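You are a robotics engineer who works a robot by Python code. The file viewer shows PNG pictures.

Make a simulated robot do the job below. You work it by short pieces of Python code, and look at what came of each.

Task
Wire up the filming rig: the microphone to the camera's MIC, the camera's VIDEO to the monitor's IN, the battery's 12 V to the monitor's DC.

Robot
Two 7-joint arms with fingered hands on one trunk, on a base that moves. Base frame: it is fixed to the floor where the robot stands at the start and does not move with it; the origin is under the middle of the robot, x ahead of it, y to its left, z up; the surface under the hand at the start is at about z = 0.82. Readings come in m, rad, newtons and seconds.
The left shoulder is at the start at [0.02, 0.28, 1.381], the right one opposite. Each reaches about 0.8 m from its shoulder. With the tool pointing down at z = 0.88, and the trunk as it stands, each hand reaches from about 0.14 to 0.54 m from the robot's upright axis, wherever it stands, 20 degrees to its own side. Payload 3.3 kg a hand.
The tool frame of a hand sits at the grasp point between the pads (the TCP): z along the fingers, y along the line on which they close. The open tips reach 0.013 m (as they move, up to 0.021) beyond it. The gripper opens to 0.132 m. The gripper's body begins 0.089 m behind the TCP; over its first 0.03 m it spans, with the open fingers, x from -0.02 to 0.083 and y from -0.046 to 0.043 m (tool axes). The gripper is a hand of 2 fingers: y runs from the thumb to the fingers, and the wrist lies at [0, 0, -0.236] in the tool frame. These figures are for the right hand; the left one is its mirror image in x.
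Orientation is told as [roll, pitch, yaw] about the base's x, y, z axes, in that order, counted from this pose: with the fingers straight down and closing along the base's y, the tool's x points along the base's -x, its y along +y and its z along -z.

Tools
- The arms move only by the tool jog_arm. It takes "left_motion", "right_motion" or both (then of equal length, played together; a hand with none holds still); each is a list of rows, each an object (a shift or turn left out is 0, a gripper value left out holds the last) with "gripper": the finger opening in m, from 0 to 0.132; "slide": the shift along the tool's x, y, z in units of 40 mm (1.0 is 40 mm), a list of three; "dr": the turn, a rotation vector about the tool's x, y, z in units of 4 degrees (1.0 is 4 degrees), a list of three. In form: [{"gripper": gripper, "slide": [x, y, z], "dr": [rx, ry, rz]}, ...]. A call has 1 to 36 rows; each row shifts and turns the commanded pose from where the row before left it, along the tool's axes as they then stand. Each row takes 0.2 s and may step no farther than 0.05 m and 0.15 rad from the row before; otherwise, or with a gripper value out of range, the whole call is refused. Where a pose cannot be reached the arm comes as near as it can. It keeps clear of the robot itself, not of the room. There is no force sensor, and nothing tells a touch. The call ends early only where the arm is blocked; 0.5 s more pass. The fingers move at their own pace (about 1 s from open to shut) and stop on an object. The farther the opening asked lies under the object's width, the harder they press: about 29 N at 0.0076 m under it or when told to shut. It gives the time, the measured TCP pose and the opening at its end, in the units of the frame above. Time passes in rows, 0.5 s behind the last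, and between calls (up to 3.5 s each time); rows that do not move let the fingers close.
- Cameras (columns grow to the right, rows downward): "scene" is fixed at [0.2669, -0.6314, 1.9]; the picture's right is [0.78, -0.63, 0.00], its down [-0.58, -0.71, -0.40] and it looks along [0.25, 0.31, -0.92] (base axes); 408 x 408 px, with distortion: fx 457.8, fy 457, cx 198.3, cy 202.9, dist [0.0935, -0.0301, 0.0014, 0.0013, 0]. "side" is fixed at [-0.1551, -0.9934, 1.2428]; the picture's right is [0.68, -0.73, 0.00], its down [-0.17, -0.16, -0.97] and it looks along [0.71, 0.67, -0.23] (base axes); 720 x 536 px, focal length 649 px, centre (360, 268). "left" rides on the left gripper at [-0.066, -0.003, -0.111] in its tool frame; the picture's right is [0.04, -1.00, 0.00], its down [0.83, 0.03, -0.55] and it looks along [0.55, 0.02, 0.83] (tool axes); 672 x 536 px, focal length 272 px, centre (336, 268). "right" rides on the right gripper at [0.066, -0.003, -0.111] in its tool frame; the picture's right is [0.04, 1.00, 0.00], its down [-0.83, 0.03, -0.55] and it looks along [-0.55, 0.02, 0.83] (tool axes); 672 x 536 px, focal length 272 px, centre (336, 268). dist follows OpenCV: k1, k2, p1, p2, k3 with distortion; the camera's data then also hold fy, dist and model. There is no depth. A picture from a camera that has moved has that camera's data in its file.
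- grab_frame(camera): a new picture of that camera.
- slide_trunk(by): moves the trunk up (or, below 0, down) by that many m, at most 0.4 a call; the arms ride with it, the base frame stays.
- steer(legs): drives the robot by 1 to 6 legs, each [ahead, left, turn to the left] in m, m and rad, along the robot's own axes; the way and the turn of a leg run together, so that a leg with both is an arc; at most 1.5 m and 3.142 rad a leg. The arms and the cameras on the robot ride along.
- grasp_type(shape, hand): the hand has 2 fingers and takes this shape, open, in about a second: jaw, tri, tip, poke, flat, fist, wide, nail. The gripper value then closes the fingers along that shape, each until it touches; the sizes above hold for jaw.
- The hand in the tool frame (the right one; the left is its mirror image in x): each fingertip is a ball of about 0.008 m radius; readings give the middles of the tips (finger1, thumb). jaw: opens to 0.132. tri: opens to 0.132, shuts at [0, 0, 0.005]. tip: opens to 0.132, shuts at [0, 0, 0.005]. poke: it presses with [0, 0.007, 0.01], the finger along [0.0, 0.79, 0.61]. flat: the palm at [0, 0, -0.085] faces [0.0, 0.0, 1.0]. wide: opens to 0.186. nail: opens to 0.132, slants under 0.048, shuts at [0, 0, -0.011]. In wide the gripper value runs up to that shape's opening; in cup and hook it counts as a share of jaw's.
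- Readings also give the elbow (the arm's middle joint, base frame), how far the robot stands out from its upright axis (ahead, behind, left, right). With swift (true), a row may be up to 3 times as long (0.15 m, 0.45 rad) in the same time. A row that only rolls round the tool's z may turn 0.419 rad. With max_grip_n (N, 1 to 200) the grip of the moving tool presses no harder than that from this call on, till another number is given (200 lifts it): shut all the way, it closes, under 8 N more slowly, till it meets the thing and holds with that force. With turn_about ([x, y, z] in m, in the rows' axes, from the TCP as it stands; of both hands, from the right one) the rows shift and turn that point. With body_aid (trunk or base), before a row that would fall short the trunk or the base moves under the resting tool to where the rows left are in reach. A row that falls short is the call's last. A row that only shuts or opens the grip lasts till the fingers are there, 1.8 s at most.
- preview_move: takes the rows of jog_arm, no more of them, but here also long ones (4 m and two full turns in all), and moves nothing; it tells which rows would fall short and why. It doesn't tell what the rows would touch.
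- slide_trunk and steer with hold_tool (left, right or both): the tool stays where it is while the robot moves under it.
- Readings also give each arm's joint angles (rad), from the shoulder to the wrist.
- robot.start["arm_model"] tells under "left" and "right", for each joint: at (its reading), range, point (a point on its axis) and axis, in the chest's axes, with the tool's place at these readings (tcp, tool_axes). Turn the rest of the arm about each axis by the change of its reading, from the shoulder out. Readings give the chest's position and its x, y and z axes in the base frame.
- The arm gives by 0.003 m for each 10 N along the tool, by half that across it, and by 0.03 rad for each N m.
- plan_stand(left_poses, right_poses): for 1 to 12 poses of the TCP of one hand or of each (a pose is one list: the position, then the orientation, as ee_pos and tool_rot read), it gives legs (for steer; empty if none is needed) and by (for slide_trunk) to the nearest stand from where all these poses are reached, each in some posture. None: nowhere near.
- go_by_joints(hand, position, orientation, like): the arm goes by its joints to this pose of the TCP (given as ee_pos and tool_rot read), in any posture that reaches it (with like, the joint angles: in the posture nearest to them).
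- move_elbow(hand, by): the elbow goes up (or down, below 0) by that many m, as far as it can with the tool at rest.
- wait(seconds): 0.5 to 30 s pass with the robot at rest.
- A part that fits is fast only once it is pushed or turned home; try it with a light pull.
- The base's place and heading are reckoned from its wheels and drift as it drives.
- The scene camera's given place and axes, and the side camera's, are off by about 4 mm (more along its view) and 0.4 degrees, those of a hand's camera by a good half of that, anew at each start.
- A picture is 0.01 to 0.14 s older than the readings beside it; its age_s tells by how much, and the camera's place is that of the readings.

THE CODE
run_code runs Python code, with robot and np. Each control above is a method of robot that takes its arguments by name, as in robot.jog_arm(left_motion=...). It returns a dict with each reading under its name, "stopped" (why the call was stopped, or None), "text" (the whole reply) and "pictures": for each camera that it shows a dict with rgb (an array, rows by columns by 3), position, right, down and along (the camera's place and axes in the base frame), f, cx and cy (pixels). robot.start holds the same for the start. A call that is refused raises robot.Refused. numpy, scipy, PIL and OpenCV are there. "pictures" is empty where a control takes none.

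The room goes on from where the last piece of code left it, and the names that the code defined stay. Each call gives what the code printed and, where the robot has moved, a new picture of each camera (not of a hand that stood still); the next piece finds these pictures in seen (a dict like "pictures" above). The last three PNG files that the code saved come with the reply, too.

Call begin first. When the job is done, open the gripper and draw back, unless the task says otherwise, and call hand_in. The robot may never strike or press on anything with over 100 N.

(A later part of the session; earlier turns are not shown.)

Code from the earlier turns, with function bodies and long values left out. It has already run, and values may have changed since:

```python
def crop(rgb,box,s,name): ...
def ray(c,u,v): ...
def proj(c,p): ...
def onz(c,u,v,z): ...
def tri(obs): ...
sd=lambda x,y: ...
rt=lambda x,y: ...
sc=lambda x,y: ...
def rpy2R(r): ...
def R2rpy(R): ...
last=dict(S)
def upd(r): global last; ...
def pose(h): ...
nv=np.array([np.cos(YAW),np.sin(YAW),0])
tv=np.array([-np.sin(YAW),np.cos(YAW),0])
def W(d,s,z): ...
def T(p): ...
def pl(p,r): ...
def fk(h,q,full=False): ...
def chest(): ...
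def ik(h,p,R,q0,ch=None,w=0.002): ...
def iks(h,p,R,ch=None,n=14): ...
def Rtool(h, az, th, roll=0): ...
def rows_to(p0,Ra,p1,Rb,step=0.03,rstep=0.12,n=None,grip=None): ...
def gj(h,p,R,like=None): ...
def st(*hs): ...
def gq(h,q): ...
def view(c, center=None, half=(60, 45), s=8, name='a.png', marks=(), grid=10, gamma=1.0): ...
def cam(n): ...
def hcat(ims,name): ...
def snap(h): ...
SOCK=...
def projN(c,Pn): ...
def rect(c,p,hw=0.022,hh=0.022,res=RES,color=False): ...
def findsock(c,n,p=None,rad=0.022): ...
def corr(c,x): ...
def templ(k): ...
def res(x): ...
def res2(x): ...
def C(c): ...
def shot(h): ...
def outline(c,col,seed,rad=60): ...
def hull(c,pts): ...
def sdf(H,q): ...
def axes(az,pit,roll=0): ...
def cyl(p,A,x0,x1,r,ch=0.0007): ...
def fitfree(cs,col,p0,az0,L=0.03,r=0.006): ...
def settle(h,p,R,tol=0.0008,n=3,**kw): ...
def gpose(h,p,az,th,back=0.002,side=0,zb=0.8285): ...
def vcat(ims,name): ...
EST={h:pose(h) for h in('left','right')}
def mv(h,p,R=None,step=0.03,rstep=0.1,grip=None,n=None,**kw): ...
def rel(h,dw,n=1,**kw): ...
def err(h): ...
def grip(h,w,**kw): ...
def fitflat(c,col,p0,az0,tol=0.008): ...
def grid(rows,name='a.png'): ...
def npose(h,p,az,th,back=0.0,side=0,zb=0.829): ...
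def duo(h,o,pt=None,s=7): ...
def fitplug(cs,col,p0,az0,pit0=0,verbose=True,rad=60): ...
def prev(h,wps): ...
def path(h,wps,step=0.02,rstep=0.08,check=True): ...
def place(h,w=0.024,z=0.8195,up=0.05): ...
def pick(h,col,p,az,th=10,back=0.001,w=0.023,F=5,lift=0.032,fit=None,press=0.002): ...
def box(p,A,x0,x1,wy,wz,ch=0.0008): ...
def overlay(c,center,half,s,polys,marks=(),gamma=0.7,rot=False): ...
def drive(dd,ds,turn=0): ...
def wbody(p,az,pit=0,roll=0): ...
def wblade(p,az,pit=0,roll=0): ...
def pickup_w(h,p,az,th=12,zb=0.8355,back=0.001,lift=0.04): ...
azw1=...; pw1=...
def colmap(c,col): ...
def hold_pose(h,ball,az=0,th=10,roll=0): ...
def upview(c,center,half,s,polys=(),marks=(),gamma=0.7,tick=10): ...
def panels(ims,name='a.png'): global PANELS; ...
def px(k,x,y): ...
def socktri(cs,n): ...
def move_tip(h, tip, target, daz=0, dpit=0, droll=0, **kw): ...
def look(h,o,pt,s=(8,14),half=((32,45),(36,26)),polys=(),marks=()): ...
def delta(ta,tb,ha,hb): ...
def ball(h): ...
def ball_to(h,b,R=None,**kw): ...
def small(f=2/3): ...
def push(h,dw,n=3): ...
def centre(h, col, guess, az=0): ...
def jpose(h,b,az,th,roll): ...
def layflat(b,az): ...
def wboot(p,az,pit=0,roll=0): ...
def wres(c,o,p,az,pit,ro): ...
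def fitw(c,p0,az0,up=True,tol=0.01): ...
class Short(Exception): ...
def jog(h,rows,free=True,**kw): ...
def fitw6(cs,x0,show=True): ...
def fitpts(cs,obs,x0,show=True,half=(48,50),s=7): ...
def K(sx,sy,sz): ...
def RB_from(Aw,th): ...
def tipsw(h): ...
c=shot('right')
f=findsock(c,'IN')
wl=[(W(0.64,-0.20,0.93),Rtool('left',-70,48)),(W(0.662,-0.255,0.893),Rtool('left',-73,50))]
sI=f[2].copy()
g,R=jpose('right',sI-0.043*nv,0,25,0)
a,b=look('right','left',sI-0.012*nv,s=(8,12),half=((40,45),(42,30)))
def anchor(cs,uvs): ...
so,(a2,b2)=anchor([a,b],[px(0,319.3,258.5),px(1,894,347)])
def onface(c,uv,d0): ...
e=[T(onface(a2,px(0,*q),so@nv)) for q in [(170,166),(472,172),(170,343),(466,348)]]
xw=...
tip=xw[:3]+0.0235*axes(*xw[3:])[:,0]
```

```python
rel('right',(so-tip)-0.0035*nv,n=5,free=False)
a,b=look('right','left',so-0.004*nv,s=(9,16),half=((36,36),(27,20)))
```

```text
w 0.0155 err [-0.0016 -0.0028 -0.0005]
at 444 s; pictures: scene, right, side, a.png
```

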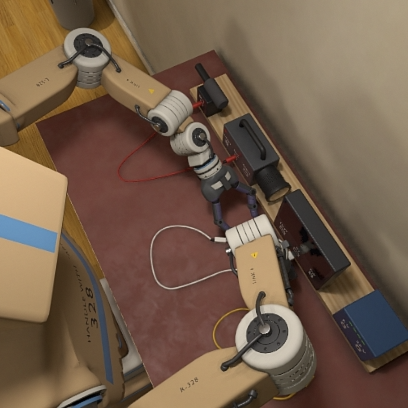

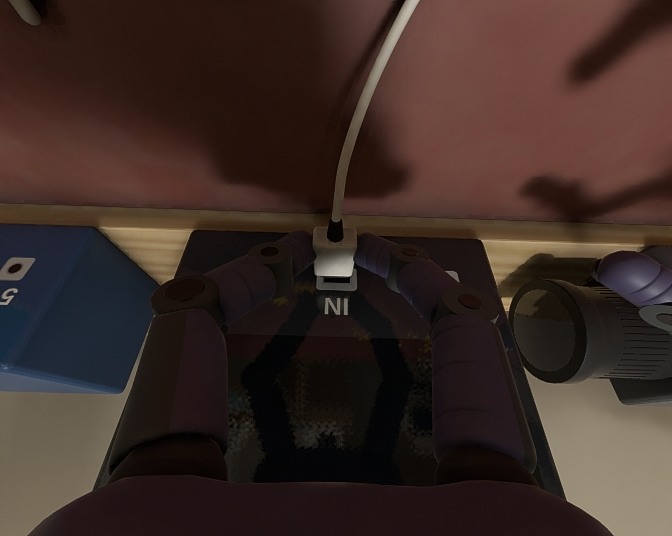

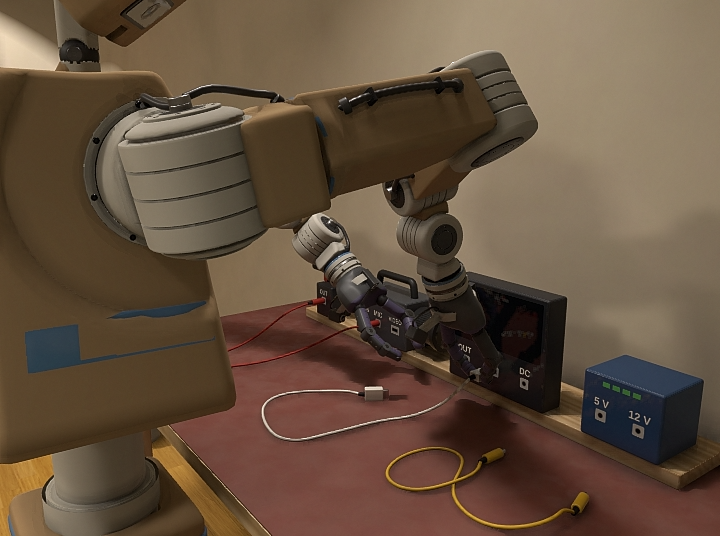

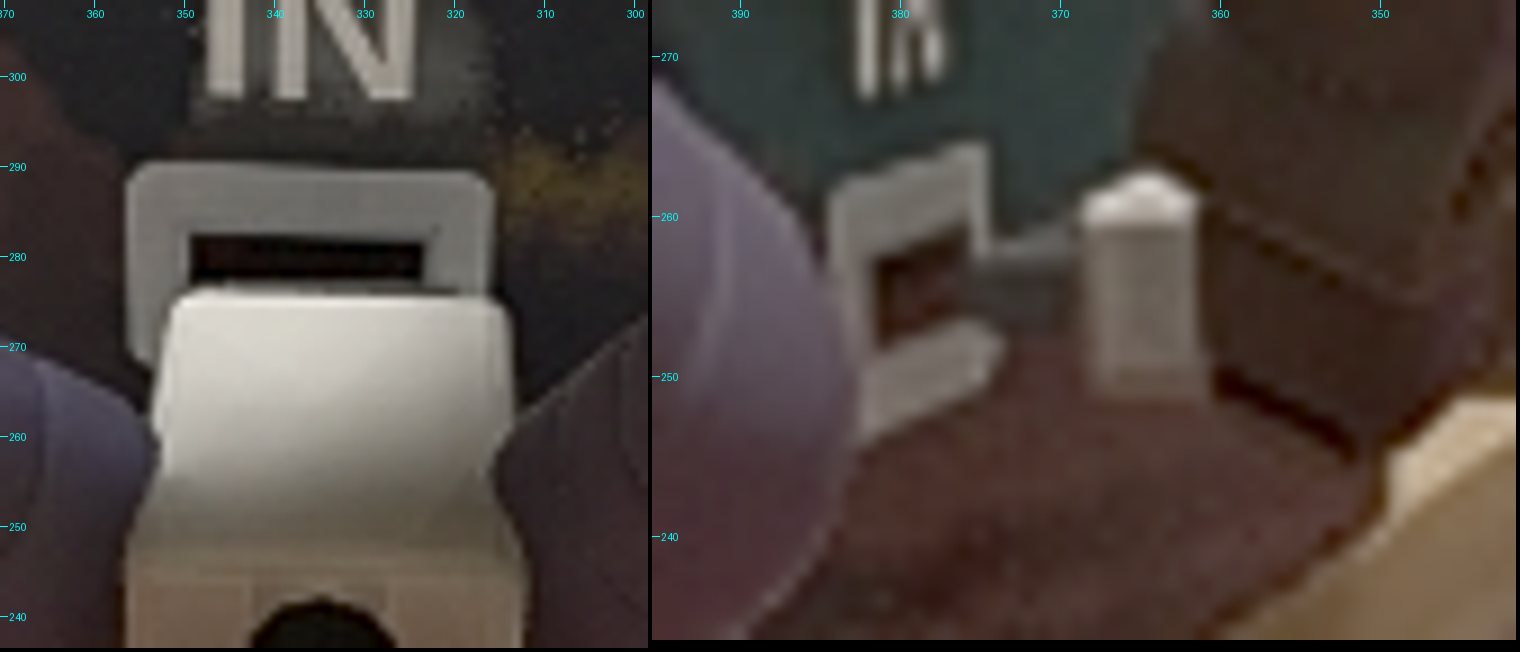

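```python
rel('right',0.0018*tv,n=2,free=False)
a,b=look('right','left',so-0.004*nv,s=(9,16),half=((36,36),(27,20)))
```

```text
w 0.0155 err [ 0.0009 -0.0004 -0.0004]
at 445 s; pictures: scene, side, a.png
```

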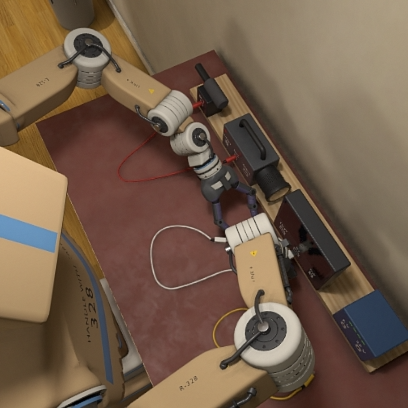

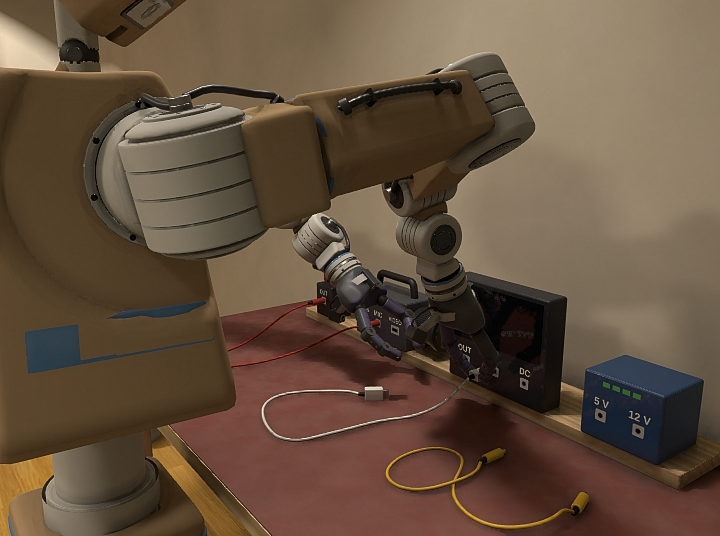

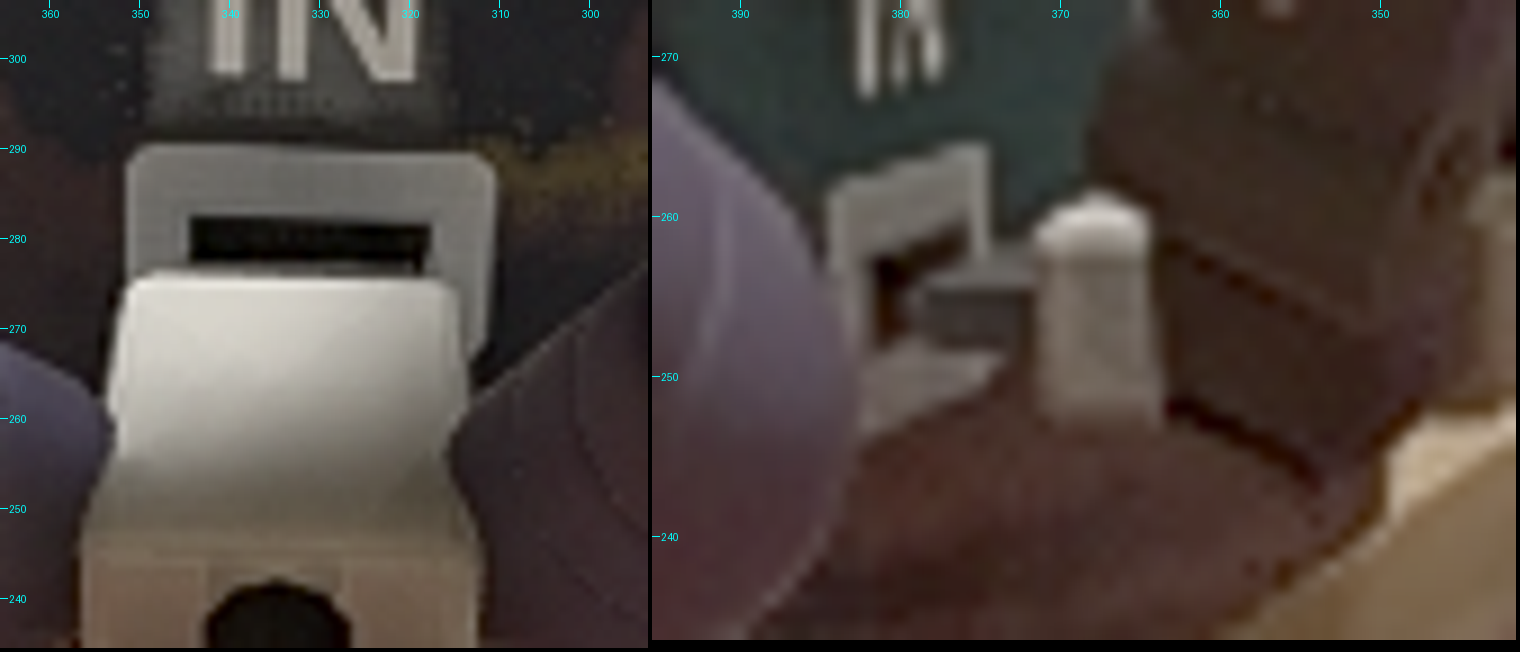

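```python
rel('right',-0.001*tv+[0,0,0.0006],n=1,free=False); upd(robot.wait(seconds=1.5))
a,b=look('right','left',so-0.004*nv,s=(9,16),half=((36,36),(27,20)))
```

```text
w 0.0155 err [-0.0004 -0.0023 -0.0014]
at 447 s; pictures: scene, side, a.png
```

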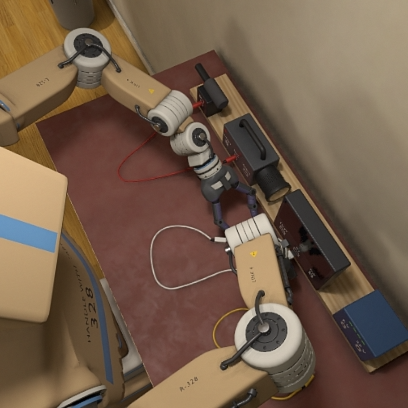

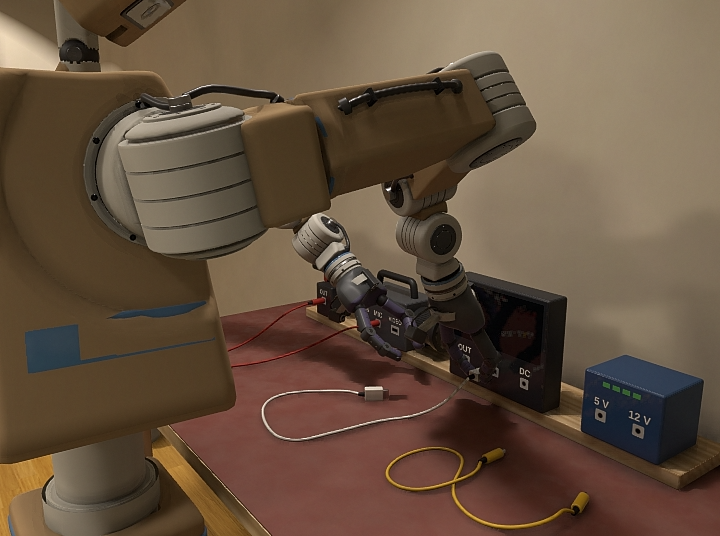

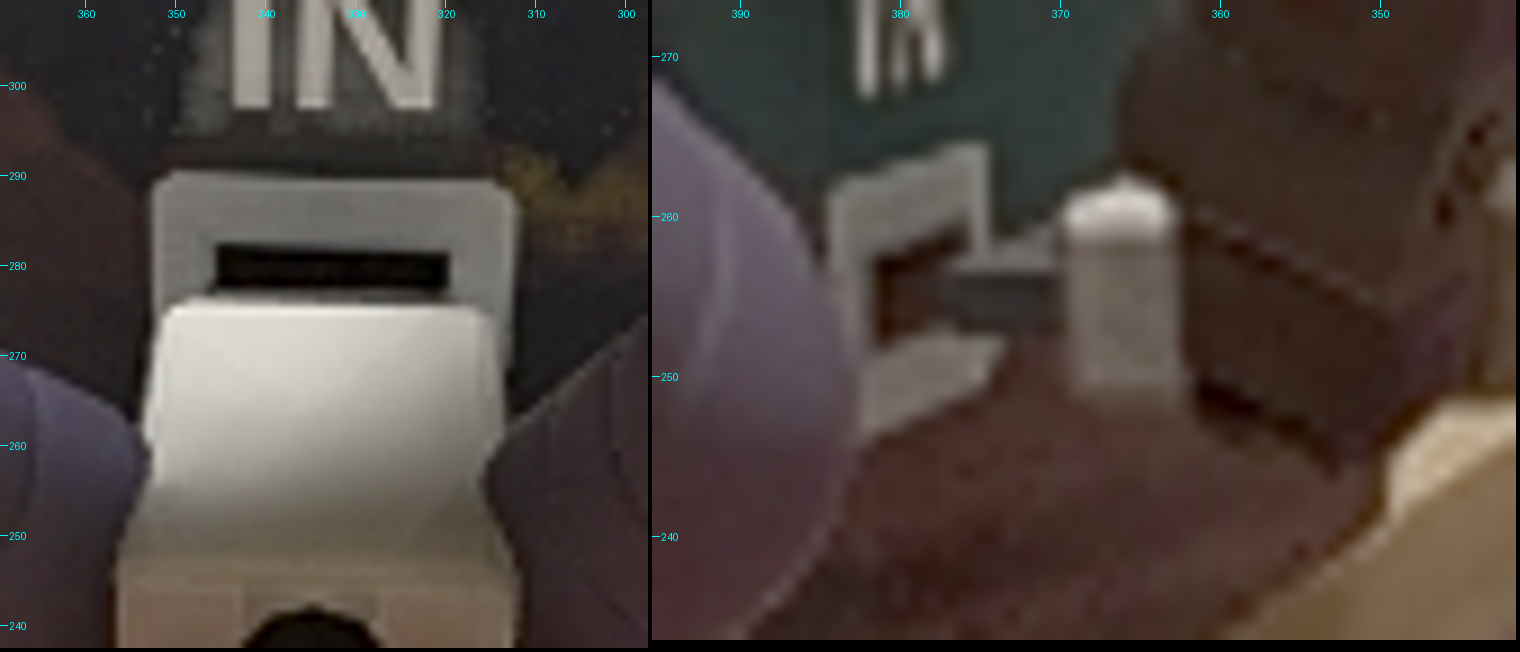

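```python
grip('right',0.0,max_grip_n=22); print(T(ball('right')))
rows=[]
for dd in (0.004,0.004):
    push('right',dd*nv)
    a,b=look('right','left',so-0.006*nv,s=(9,16),half=((36,36),(27,20))); rows.append(small(0.6))
grid(rows)
```

```text
width 0.0152 [-0.0005  0.0153  0.0045 -0.0001 -0.015   0.0039]
[ 0.7001 -0.3713  0.891 ]
ball [ 0.7049 -0.3704  0.8917] err [ 0.0004 -0.0014 -0.0007] rot [0.0018 0.0015 0.0015] None
w 0.0153 err [ 0.0004 -0.0014 -0.0007]
ball [ 0.707  -0.3699  0.8912] err [-0.0014 -0.0008 -0.0012] rot [-0.      0.0025  0.0016] None
w 0.0154 err [-0.0014 -0.0008 -0.0012]
at 449 s; pictures: scene, right, side, a.png
```

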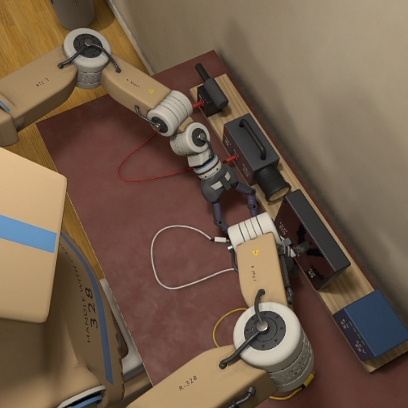

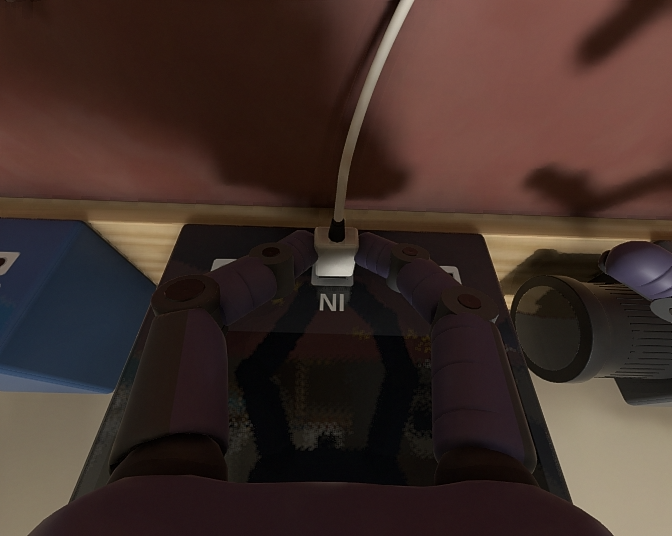

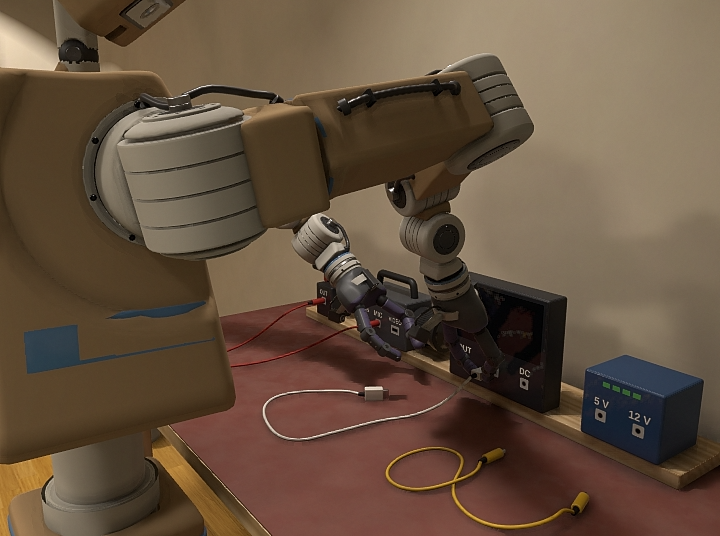

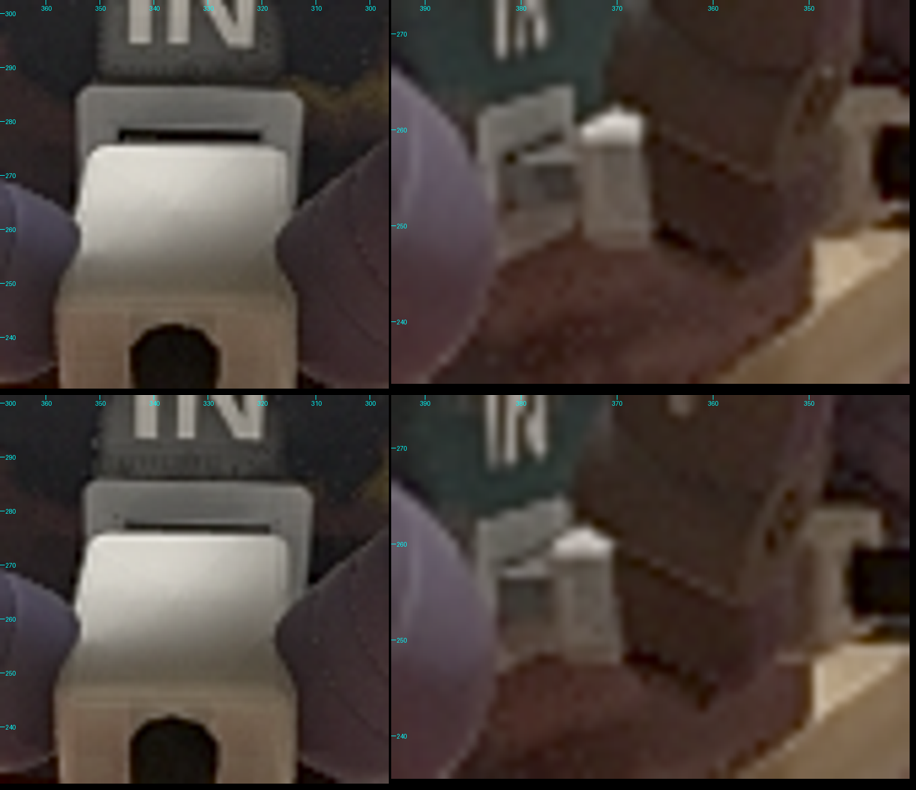

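```python
push('right',-0.001*tv,n=1)
rows=[]
for dd in (0.004,0.004):
    push('right',dd*nv)
    a,b=look('right','left',so-0.006*nv,s=(9,16),half=((36,36),(27,20))); rows.append(small(0.6))
grid(rows)
```

```text
ball [ 0.7071 -0.3704  0.8916] err [-0.0013 -0.0003 -0.0008] rot [0.0009 0.0025 0.004 ] None
ball [ 0.7099 -0.3718  0.8908] err [-0.0026 -0.0018 -0.0016] rot [-0.      0.0075  0.0016] None
w 0.0155 err [-0.0026 -0.0018 -0.0016]
ball [ 0.7108 -0.3687  0.8895] err [-0.0058  0.0013 -0.0029] rot [0.0009 0.0105 0.005 ] None
w 0.0156 err [-0.0058  0.0013 -0.0029]
at 451 s; pictures: scene, right, side, a.png
```

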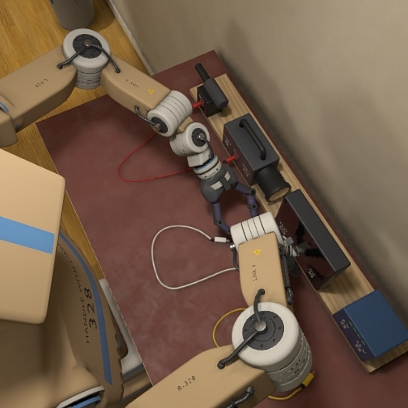

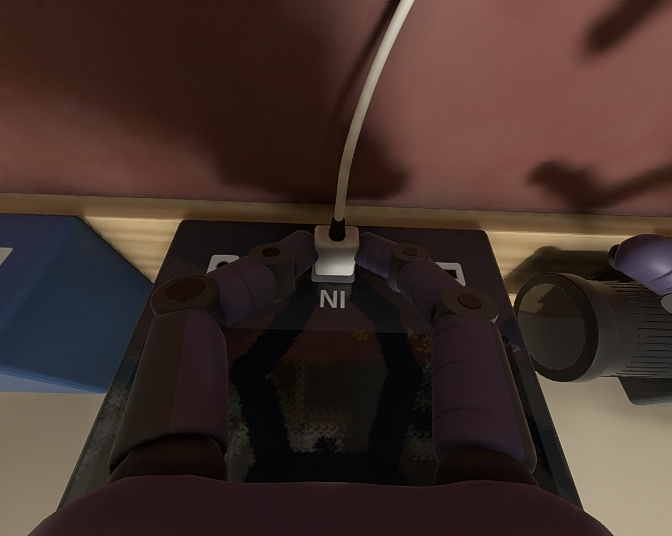

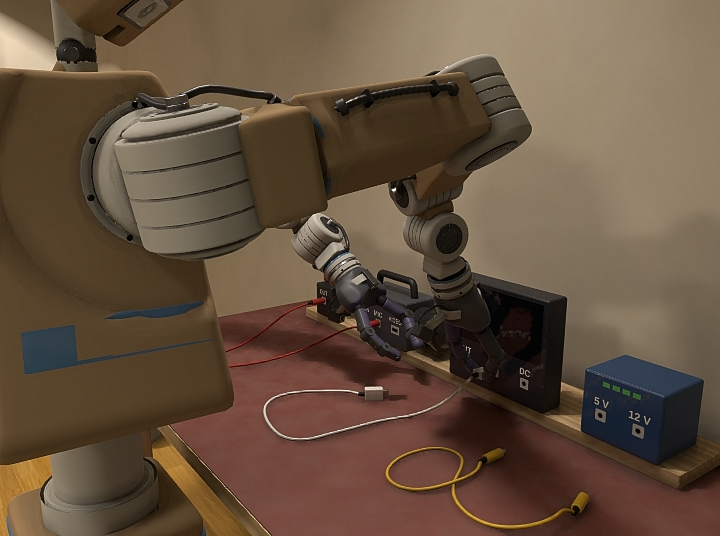

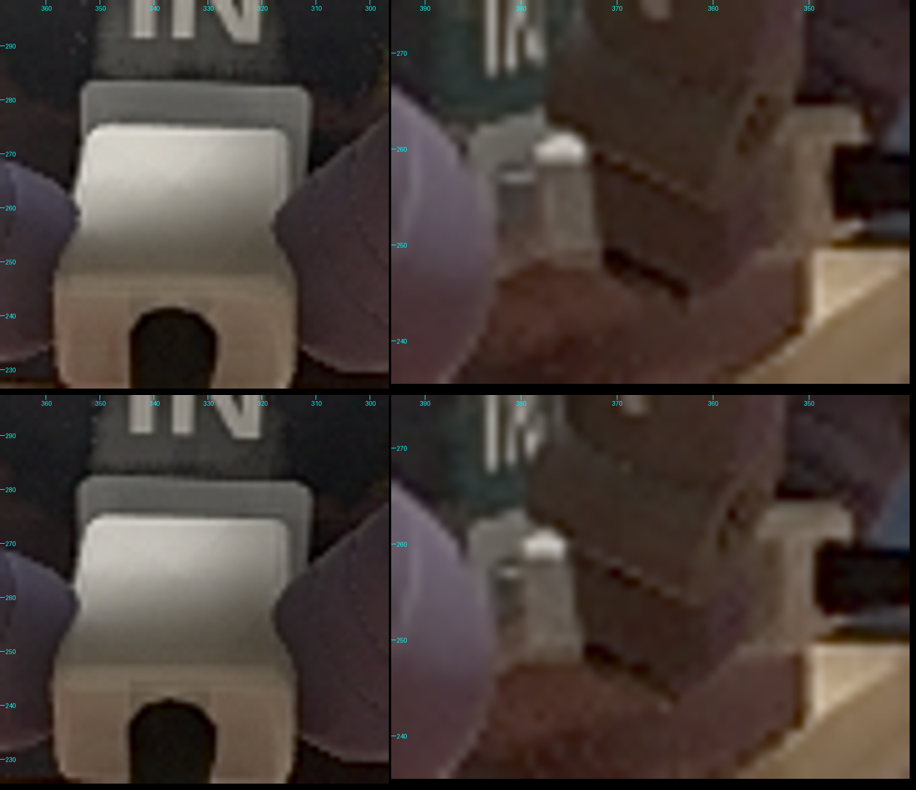

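```python
rows=[]
push('right',-0.0012*tv+[0,0,0.0005],n=1)
a,b=look('right','left',so-0.006*nv,s=(9,16),half=((36,36),(27,20))); rows.append(small(0.6))
push('right',0.003*nv)
a,b=look('right','left',so-0.006*nv,s=(9,16),half=((36,36),(27,20))); rows.append(small(0.6))
grid(rows)
```

```text
ball [ 0.7108 -0.3691  0.8897] err [-0.0057  0.0021 -0.0032] rot [0.0009 0.0105 0.005 ] None
w 0.0156 err [-0.0057  0.0021 -0.0032]
ball [ 0.7137 -0.3721  0.8912] err [-0.0059 -0.0008 -0.0017] rot [0.0009 0.0115 0.005 ] None
w 0.0159 err [-0.0059 -0.0008 -0.0017]
at 453 s; pictures: scene, right, side, a.png
```

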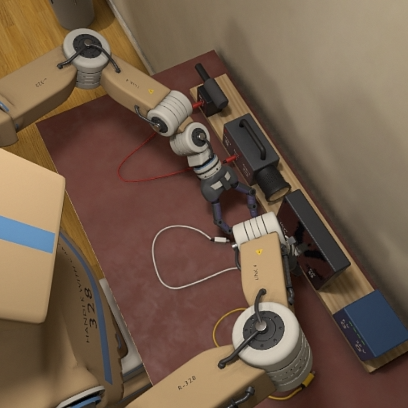

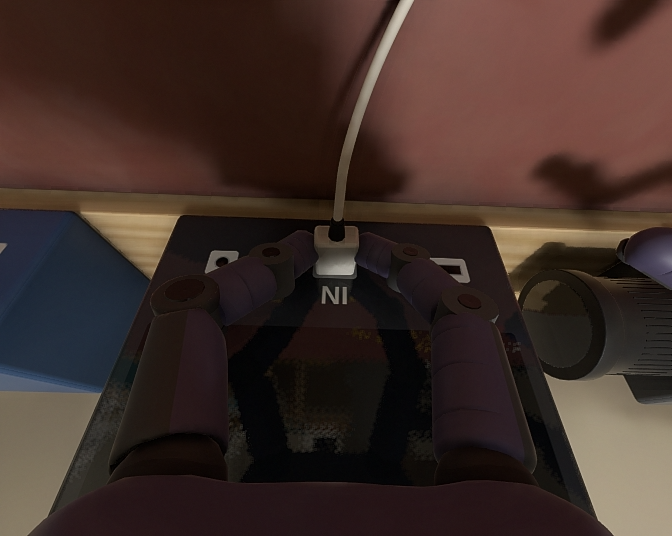

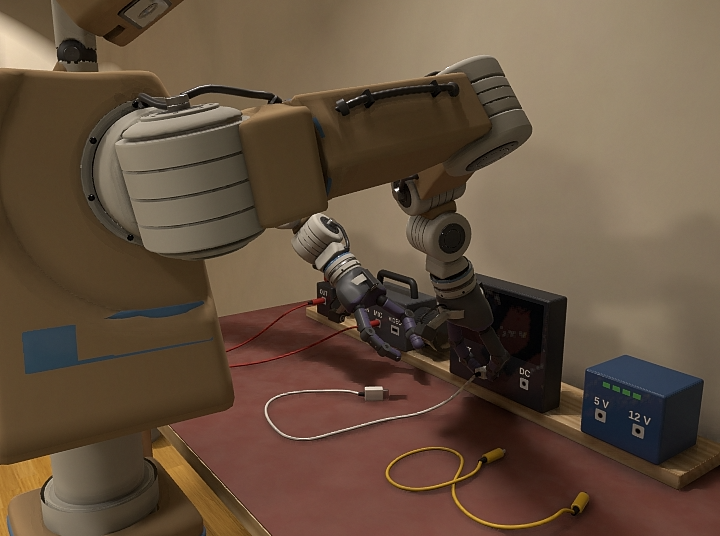

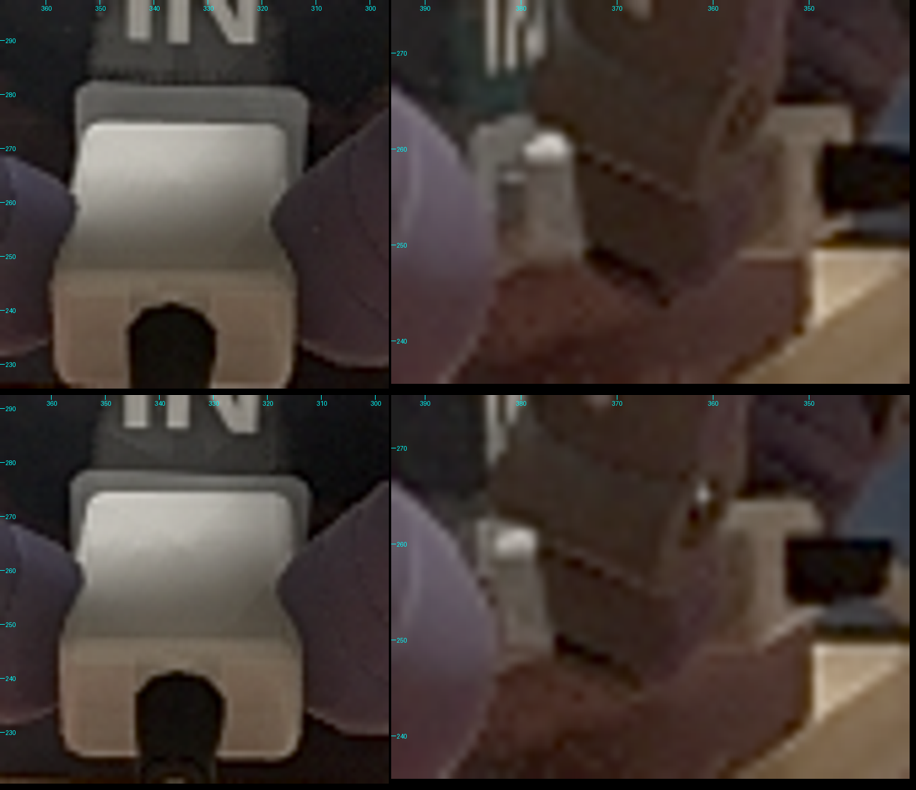

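```python
push('right',0.002*nv)
a,b=look('right','left',so-0.006*nv,s=(9,16),half=((36,36),(27,20))); rows=[small(0.6)]
push('right',-0.0065*nv)
grip('right',0.032,max_grip_n=5)
pB,RB=EST['right']; rel('right',-0.03*RB[:,2],n=4)
a,b=look('right','left',so-0.01*nv,s=(9,16),half=((36,36),(27,20))); rows.append(small(0.9)); grid(rows)
```

```text
ball [ 0.714  -0.372   0.8909] err [-0.0076 -0.0008 -0.002 ] rot [-0.0009  0.0125  0.0052] None
w 0.0159 err [-0.0076 -0.0008 -0.002 ]
ball [ 0.7134 -0.3708  0.8909] err [-0.0016  0.0004 -0.002 ] rot [0.0009 0.0045 0.006 ] None
width 0.0318 [-0.0001  0.0239  0.0049  0.0002 -0.0239  0.0052]
w 0.0317 err [-0.0004 -0.0005 -0.0007]
at 457 s; pictures: scene, right, side, a.png
```

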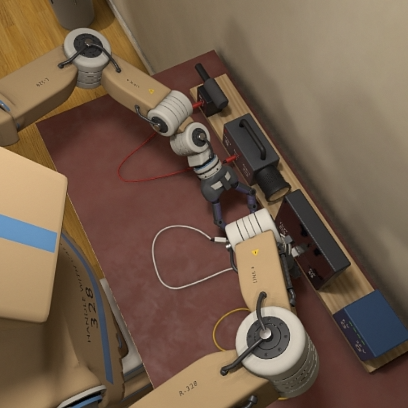

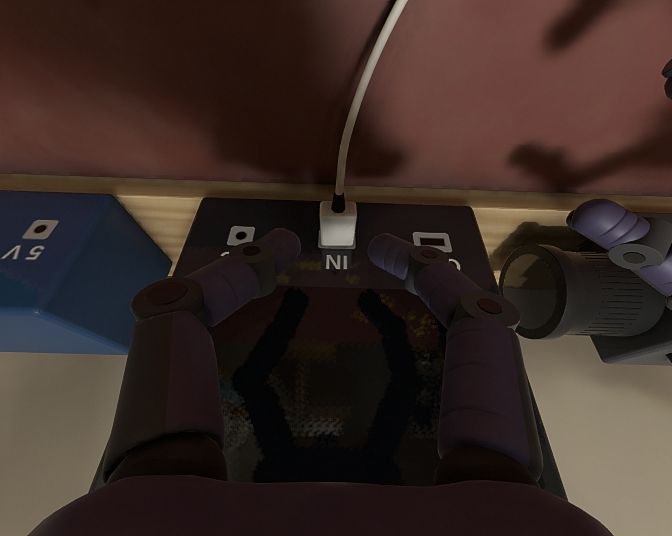

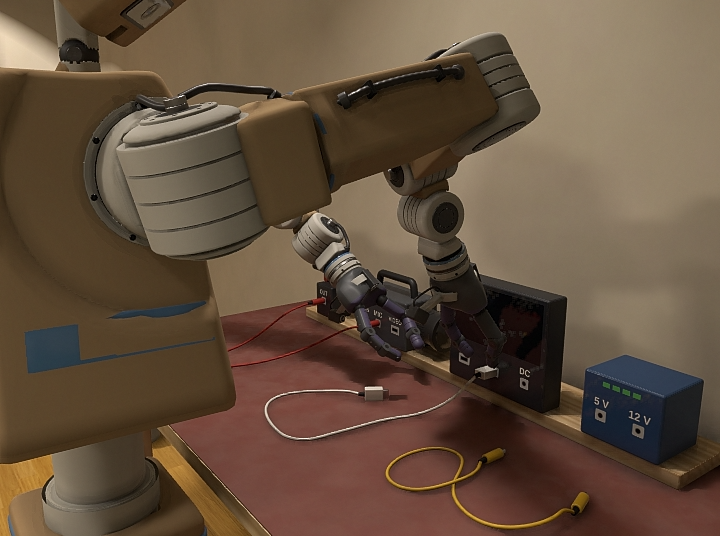

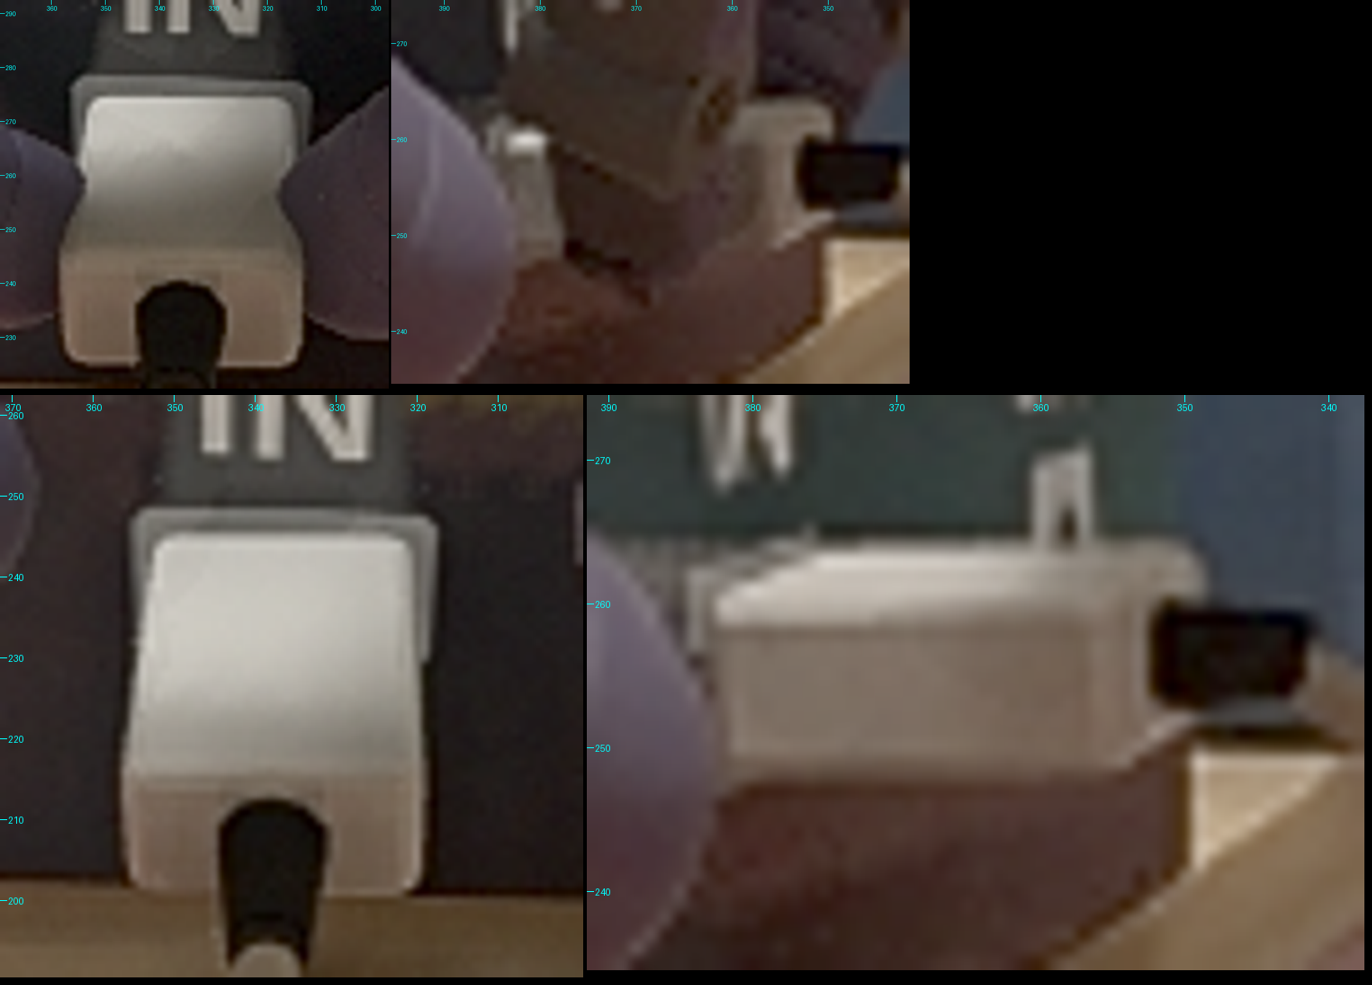

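```python
SOCK['IN']=so.copy()
mv('right',W(0.66,-0.39,0.94)); mv('right',W(0.58,-0.47,0.94),Rtool('right',0,25,30),grip=0.036)
mv('left',W(0.63,-0.22,0.93),Rtool('left',-55,35),grip=0.026); mv('left',W(0.60,-0.20,0.92),Rtool('left',-20,0))
drive(0.0,-0.055)
g,R=gpose('left',pw1,azw1,0,back=-0.006,zb=0.831)
mv('left',g+[0,0,0.055],R); c=shot('left'); p,az=fitw(c,pw1,azw1,tol=0.025); st()
```

```text
base [ 0.1877 -0.3314  0.    ] 1.31 None
white [ 0.6039 -0.2553  0.83  ] az -32.2 med 0.22
left T [ 0.6109 -0.2596  0.8907] rpy [-0.004 -0.002  2.594] w 0.0268 q [ 1.812 -0.072 -1.983  1.293 -1.216  0.319  1.014] el [ 0.4974 -0.0955  1.2529]
right T [ 0.5808 -0.5242  0.9389] rpy [ 0.57  -0.376 -0.437] w 0.0357 q [ 1.848  1.049 -2.002  2.37  -0.712 -0.351  1.293] el [ 0.3942 -0.8496  1.2297]
at 467 s; pictures: scene, right, left, side, w.png
```

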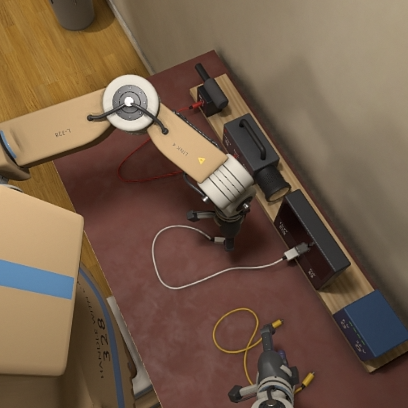

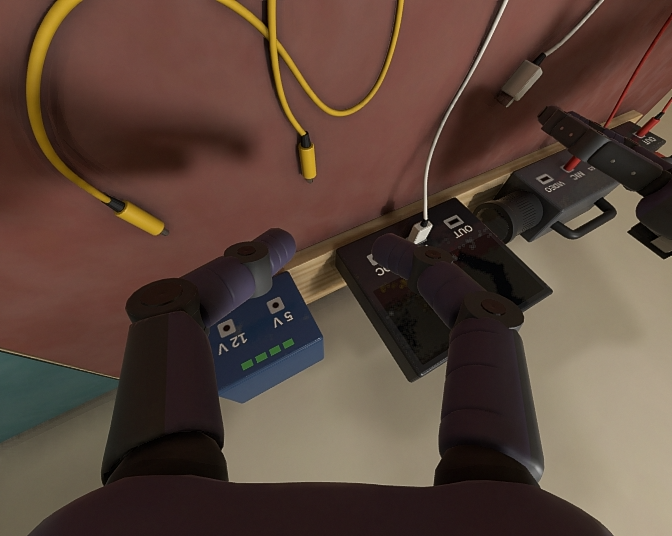

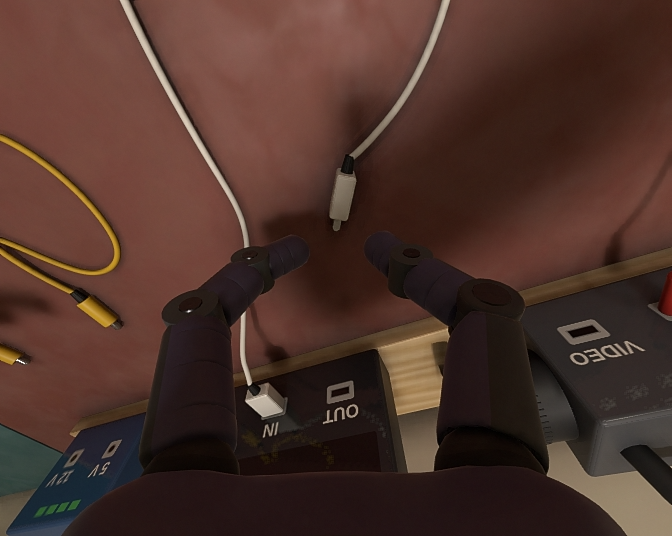

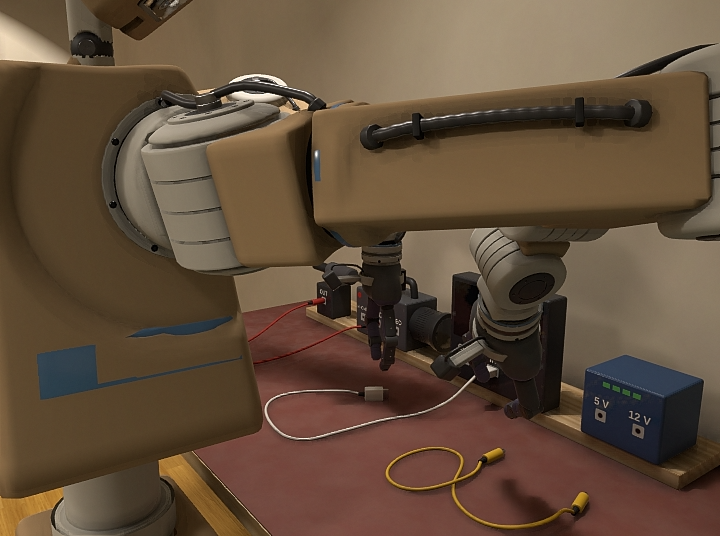

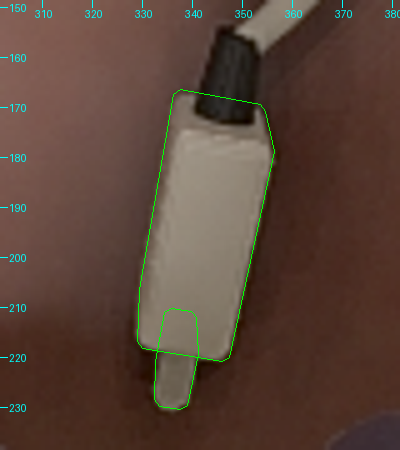

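```python
pickup_w('left',p,az,th=0,zb=0.831,back=-0.006,lift=0.04)
assert last['left_gripper_width']>0.005
H0=W(0.585,-0.26,0.90)
g,R=jpose('left',H0,0,0,-45); mv('left',g,R,step=0.015,rstep=0.07); print(last['left_gripper_width'])
gB,RB=jpose('right',H0-0.011*nv,0,25,45)
mv('right',gB-0.09*RB[:,2],RB,grip=0.036); mv('right',gB-0.04*RB[:,2],RB,step=0.01); upd(robot.wait(seconds=1))
a=shot('right'); b=shot('left'); x0=np.r_[H0-0.006*nv,0,0,np.pi/4]
panels([upview(c,x0[:3],(48,50),7,[wbody(x0[:3],*x0[3:])]) for c in (a,b)])
```

```text
white [ 0.6032 -0.2551  0.83  ] az -32.4 med 0.19
[ 0.0006 -0.0009  0.0002]
width 0.0097 [ 0.0008  0.0126  0.0048 -0.0003 -0.0112  0.0033]
0.0091
0.0091
at 481 s; pictures: scene, right, left, side, w.png, a.png
```

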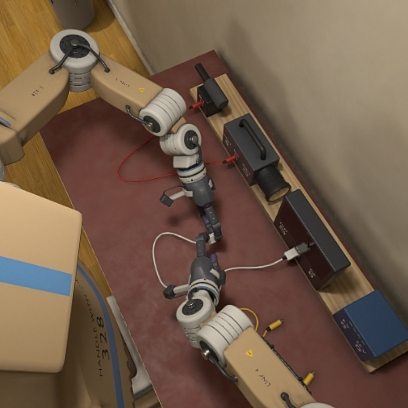

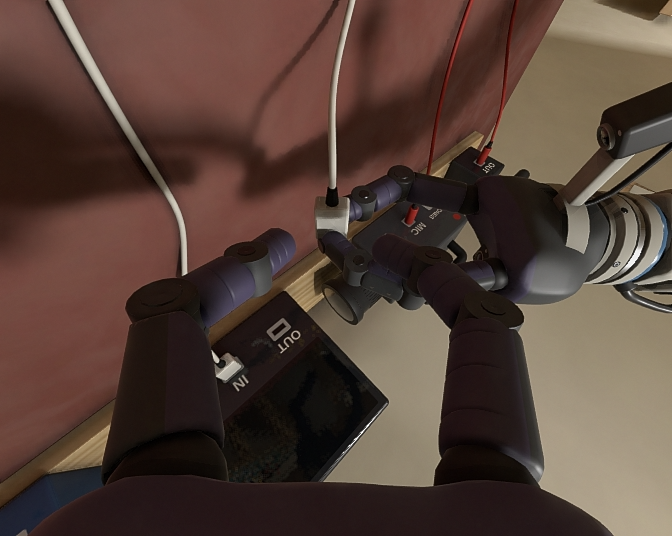

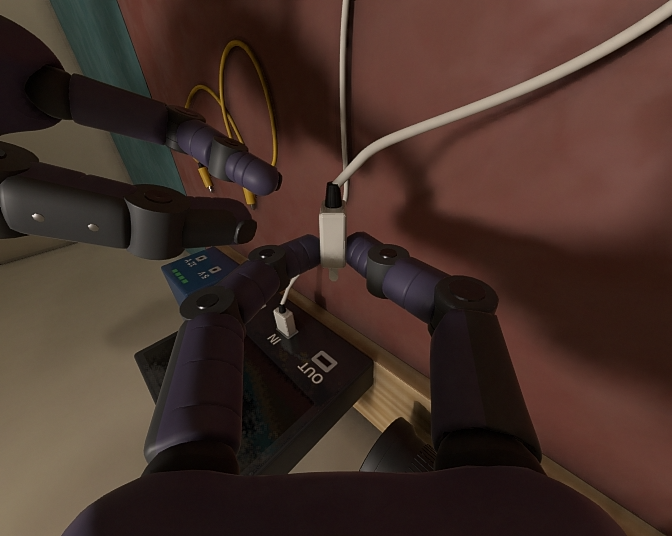

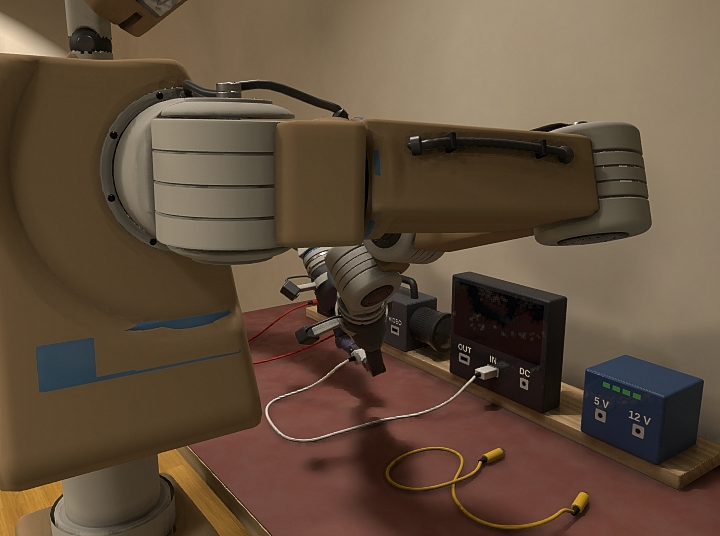

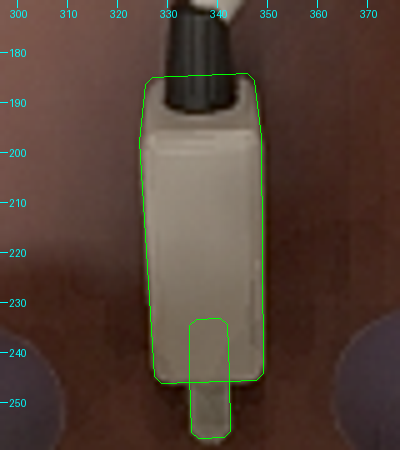

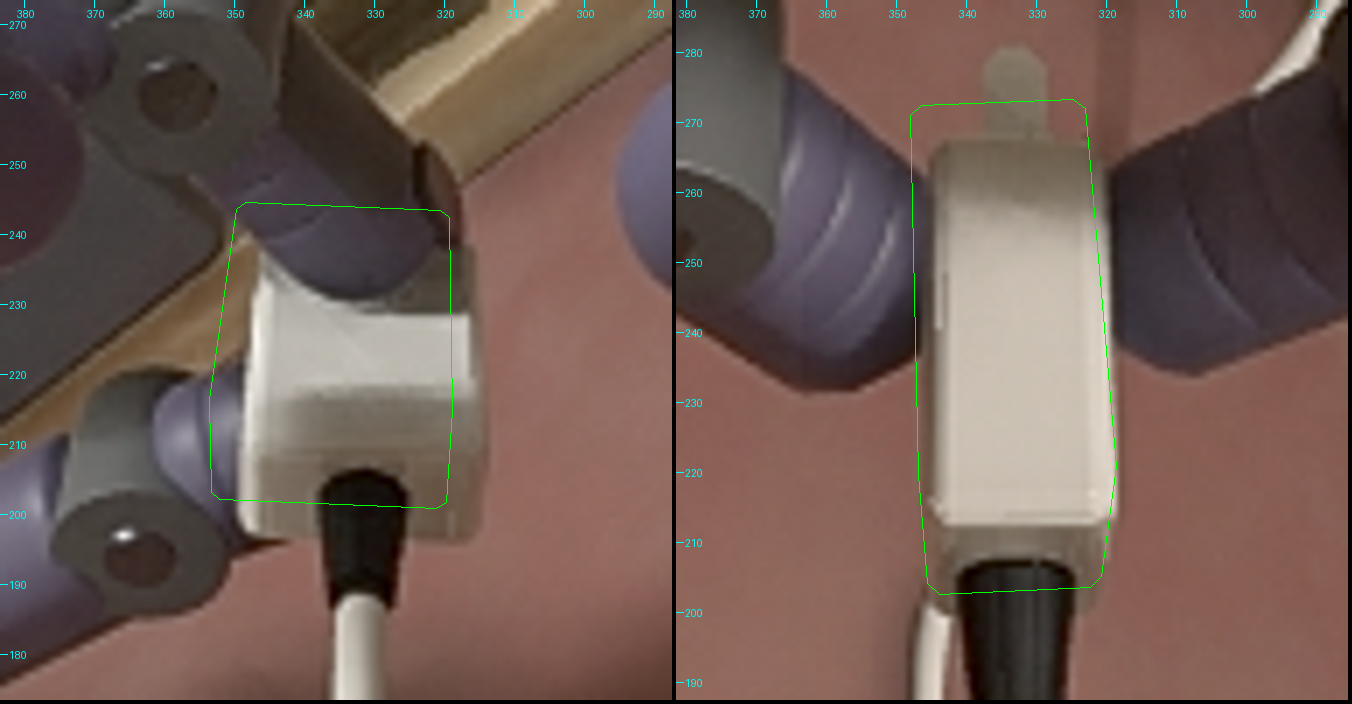

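```python
xw=fitpts([a,b],[(0,240,445,K(-1,1,1)),(0,486,450,K(-1,-1,1)),(0,240,536,K(-1,1,-1)),(0,480,544,K(-1,-1,-1)),
 (1,930,524,K(-1,1,-1)),(1,1117,522,K(-1,1,1)),(1,931,141,K(1,1,-1)),(1,1104,140,K(1,1,1)),(1,928,618,K(-1,-1,-1)),(1,1096,616,K(-1,-1,1))],x0,show=False)
Aw=axes(np.radians(-1),np.radians(1),np.radians(45.5))
RB=RB_from(Aw,25); bB=xw[:3]-0.006*Aw[:,0]; gB=bB-0.005*RB[:,2]
mv('right',gB-0.02*RB[:,2],RB,step=0.007); mv('right',gB,RB,step=0.005,free=False); upd(robot.wait(seconds=0.7)); print(err('right'))
a=shot('right'); b=shot('left')
panels([upview(c,xw[:3],(55,50),6,marks=tipsw('right')) for c in (a,b)])
```

```text
white [ 0.5771 -0.2619  0.8986] az,pit,roll [-1.   3.1 45.9] res [ 0.1  3.2 -0.2  2.6  0.2  1.7  0.6  1.6  1.7 -0.4  0.2 -1.   0.2  0.7 -0.1  0.2  0.8 -1.7  0.1 -2.3]
[-0.0008  0.0015  0.0013]
at 484 s; pictures: scene, right, side, a.png
```

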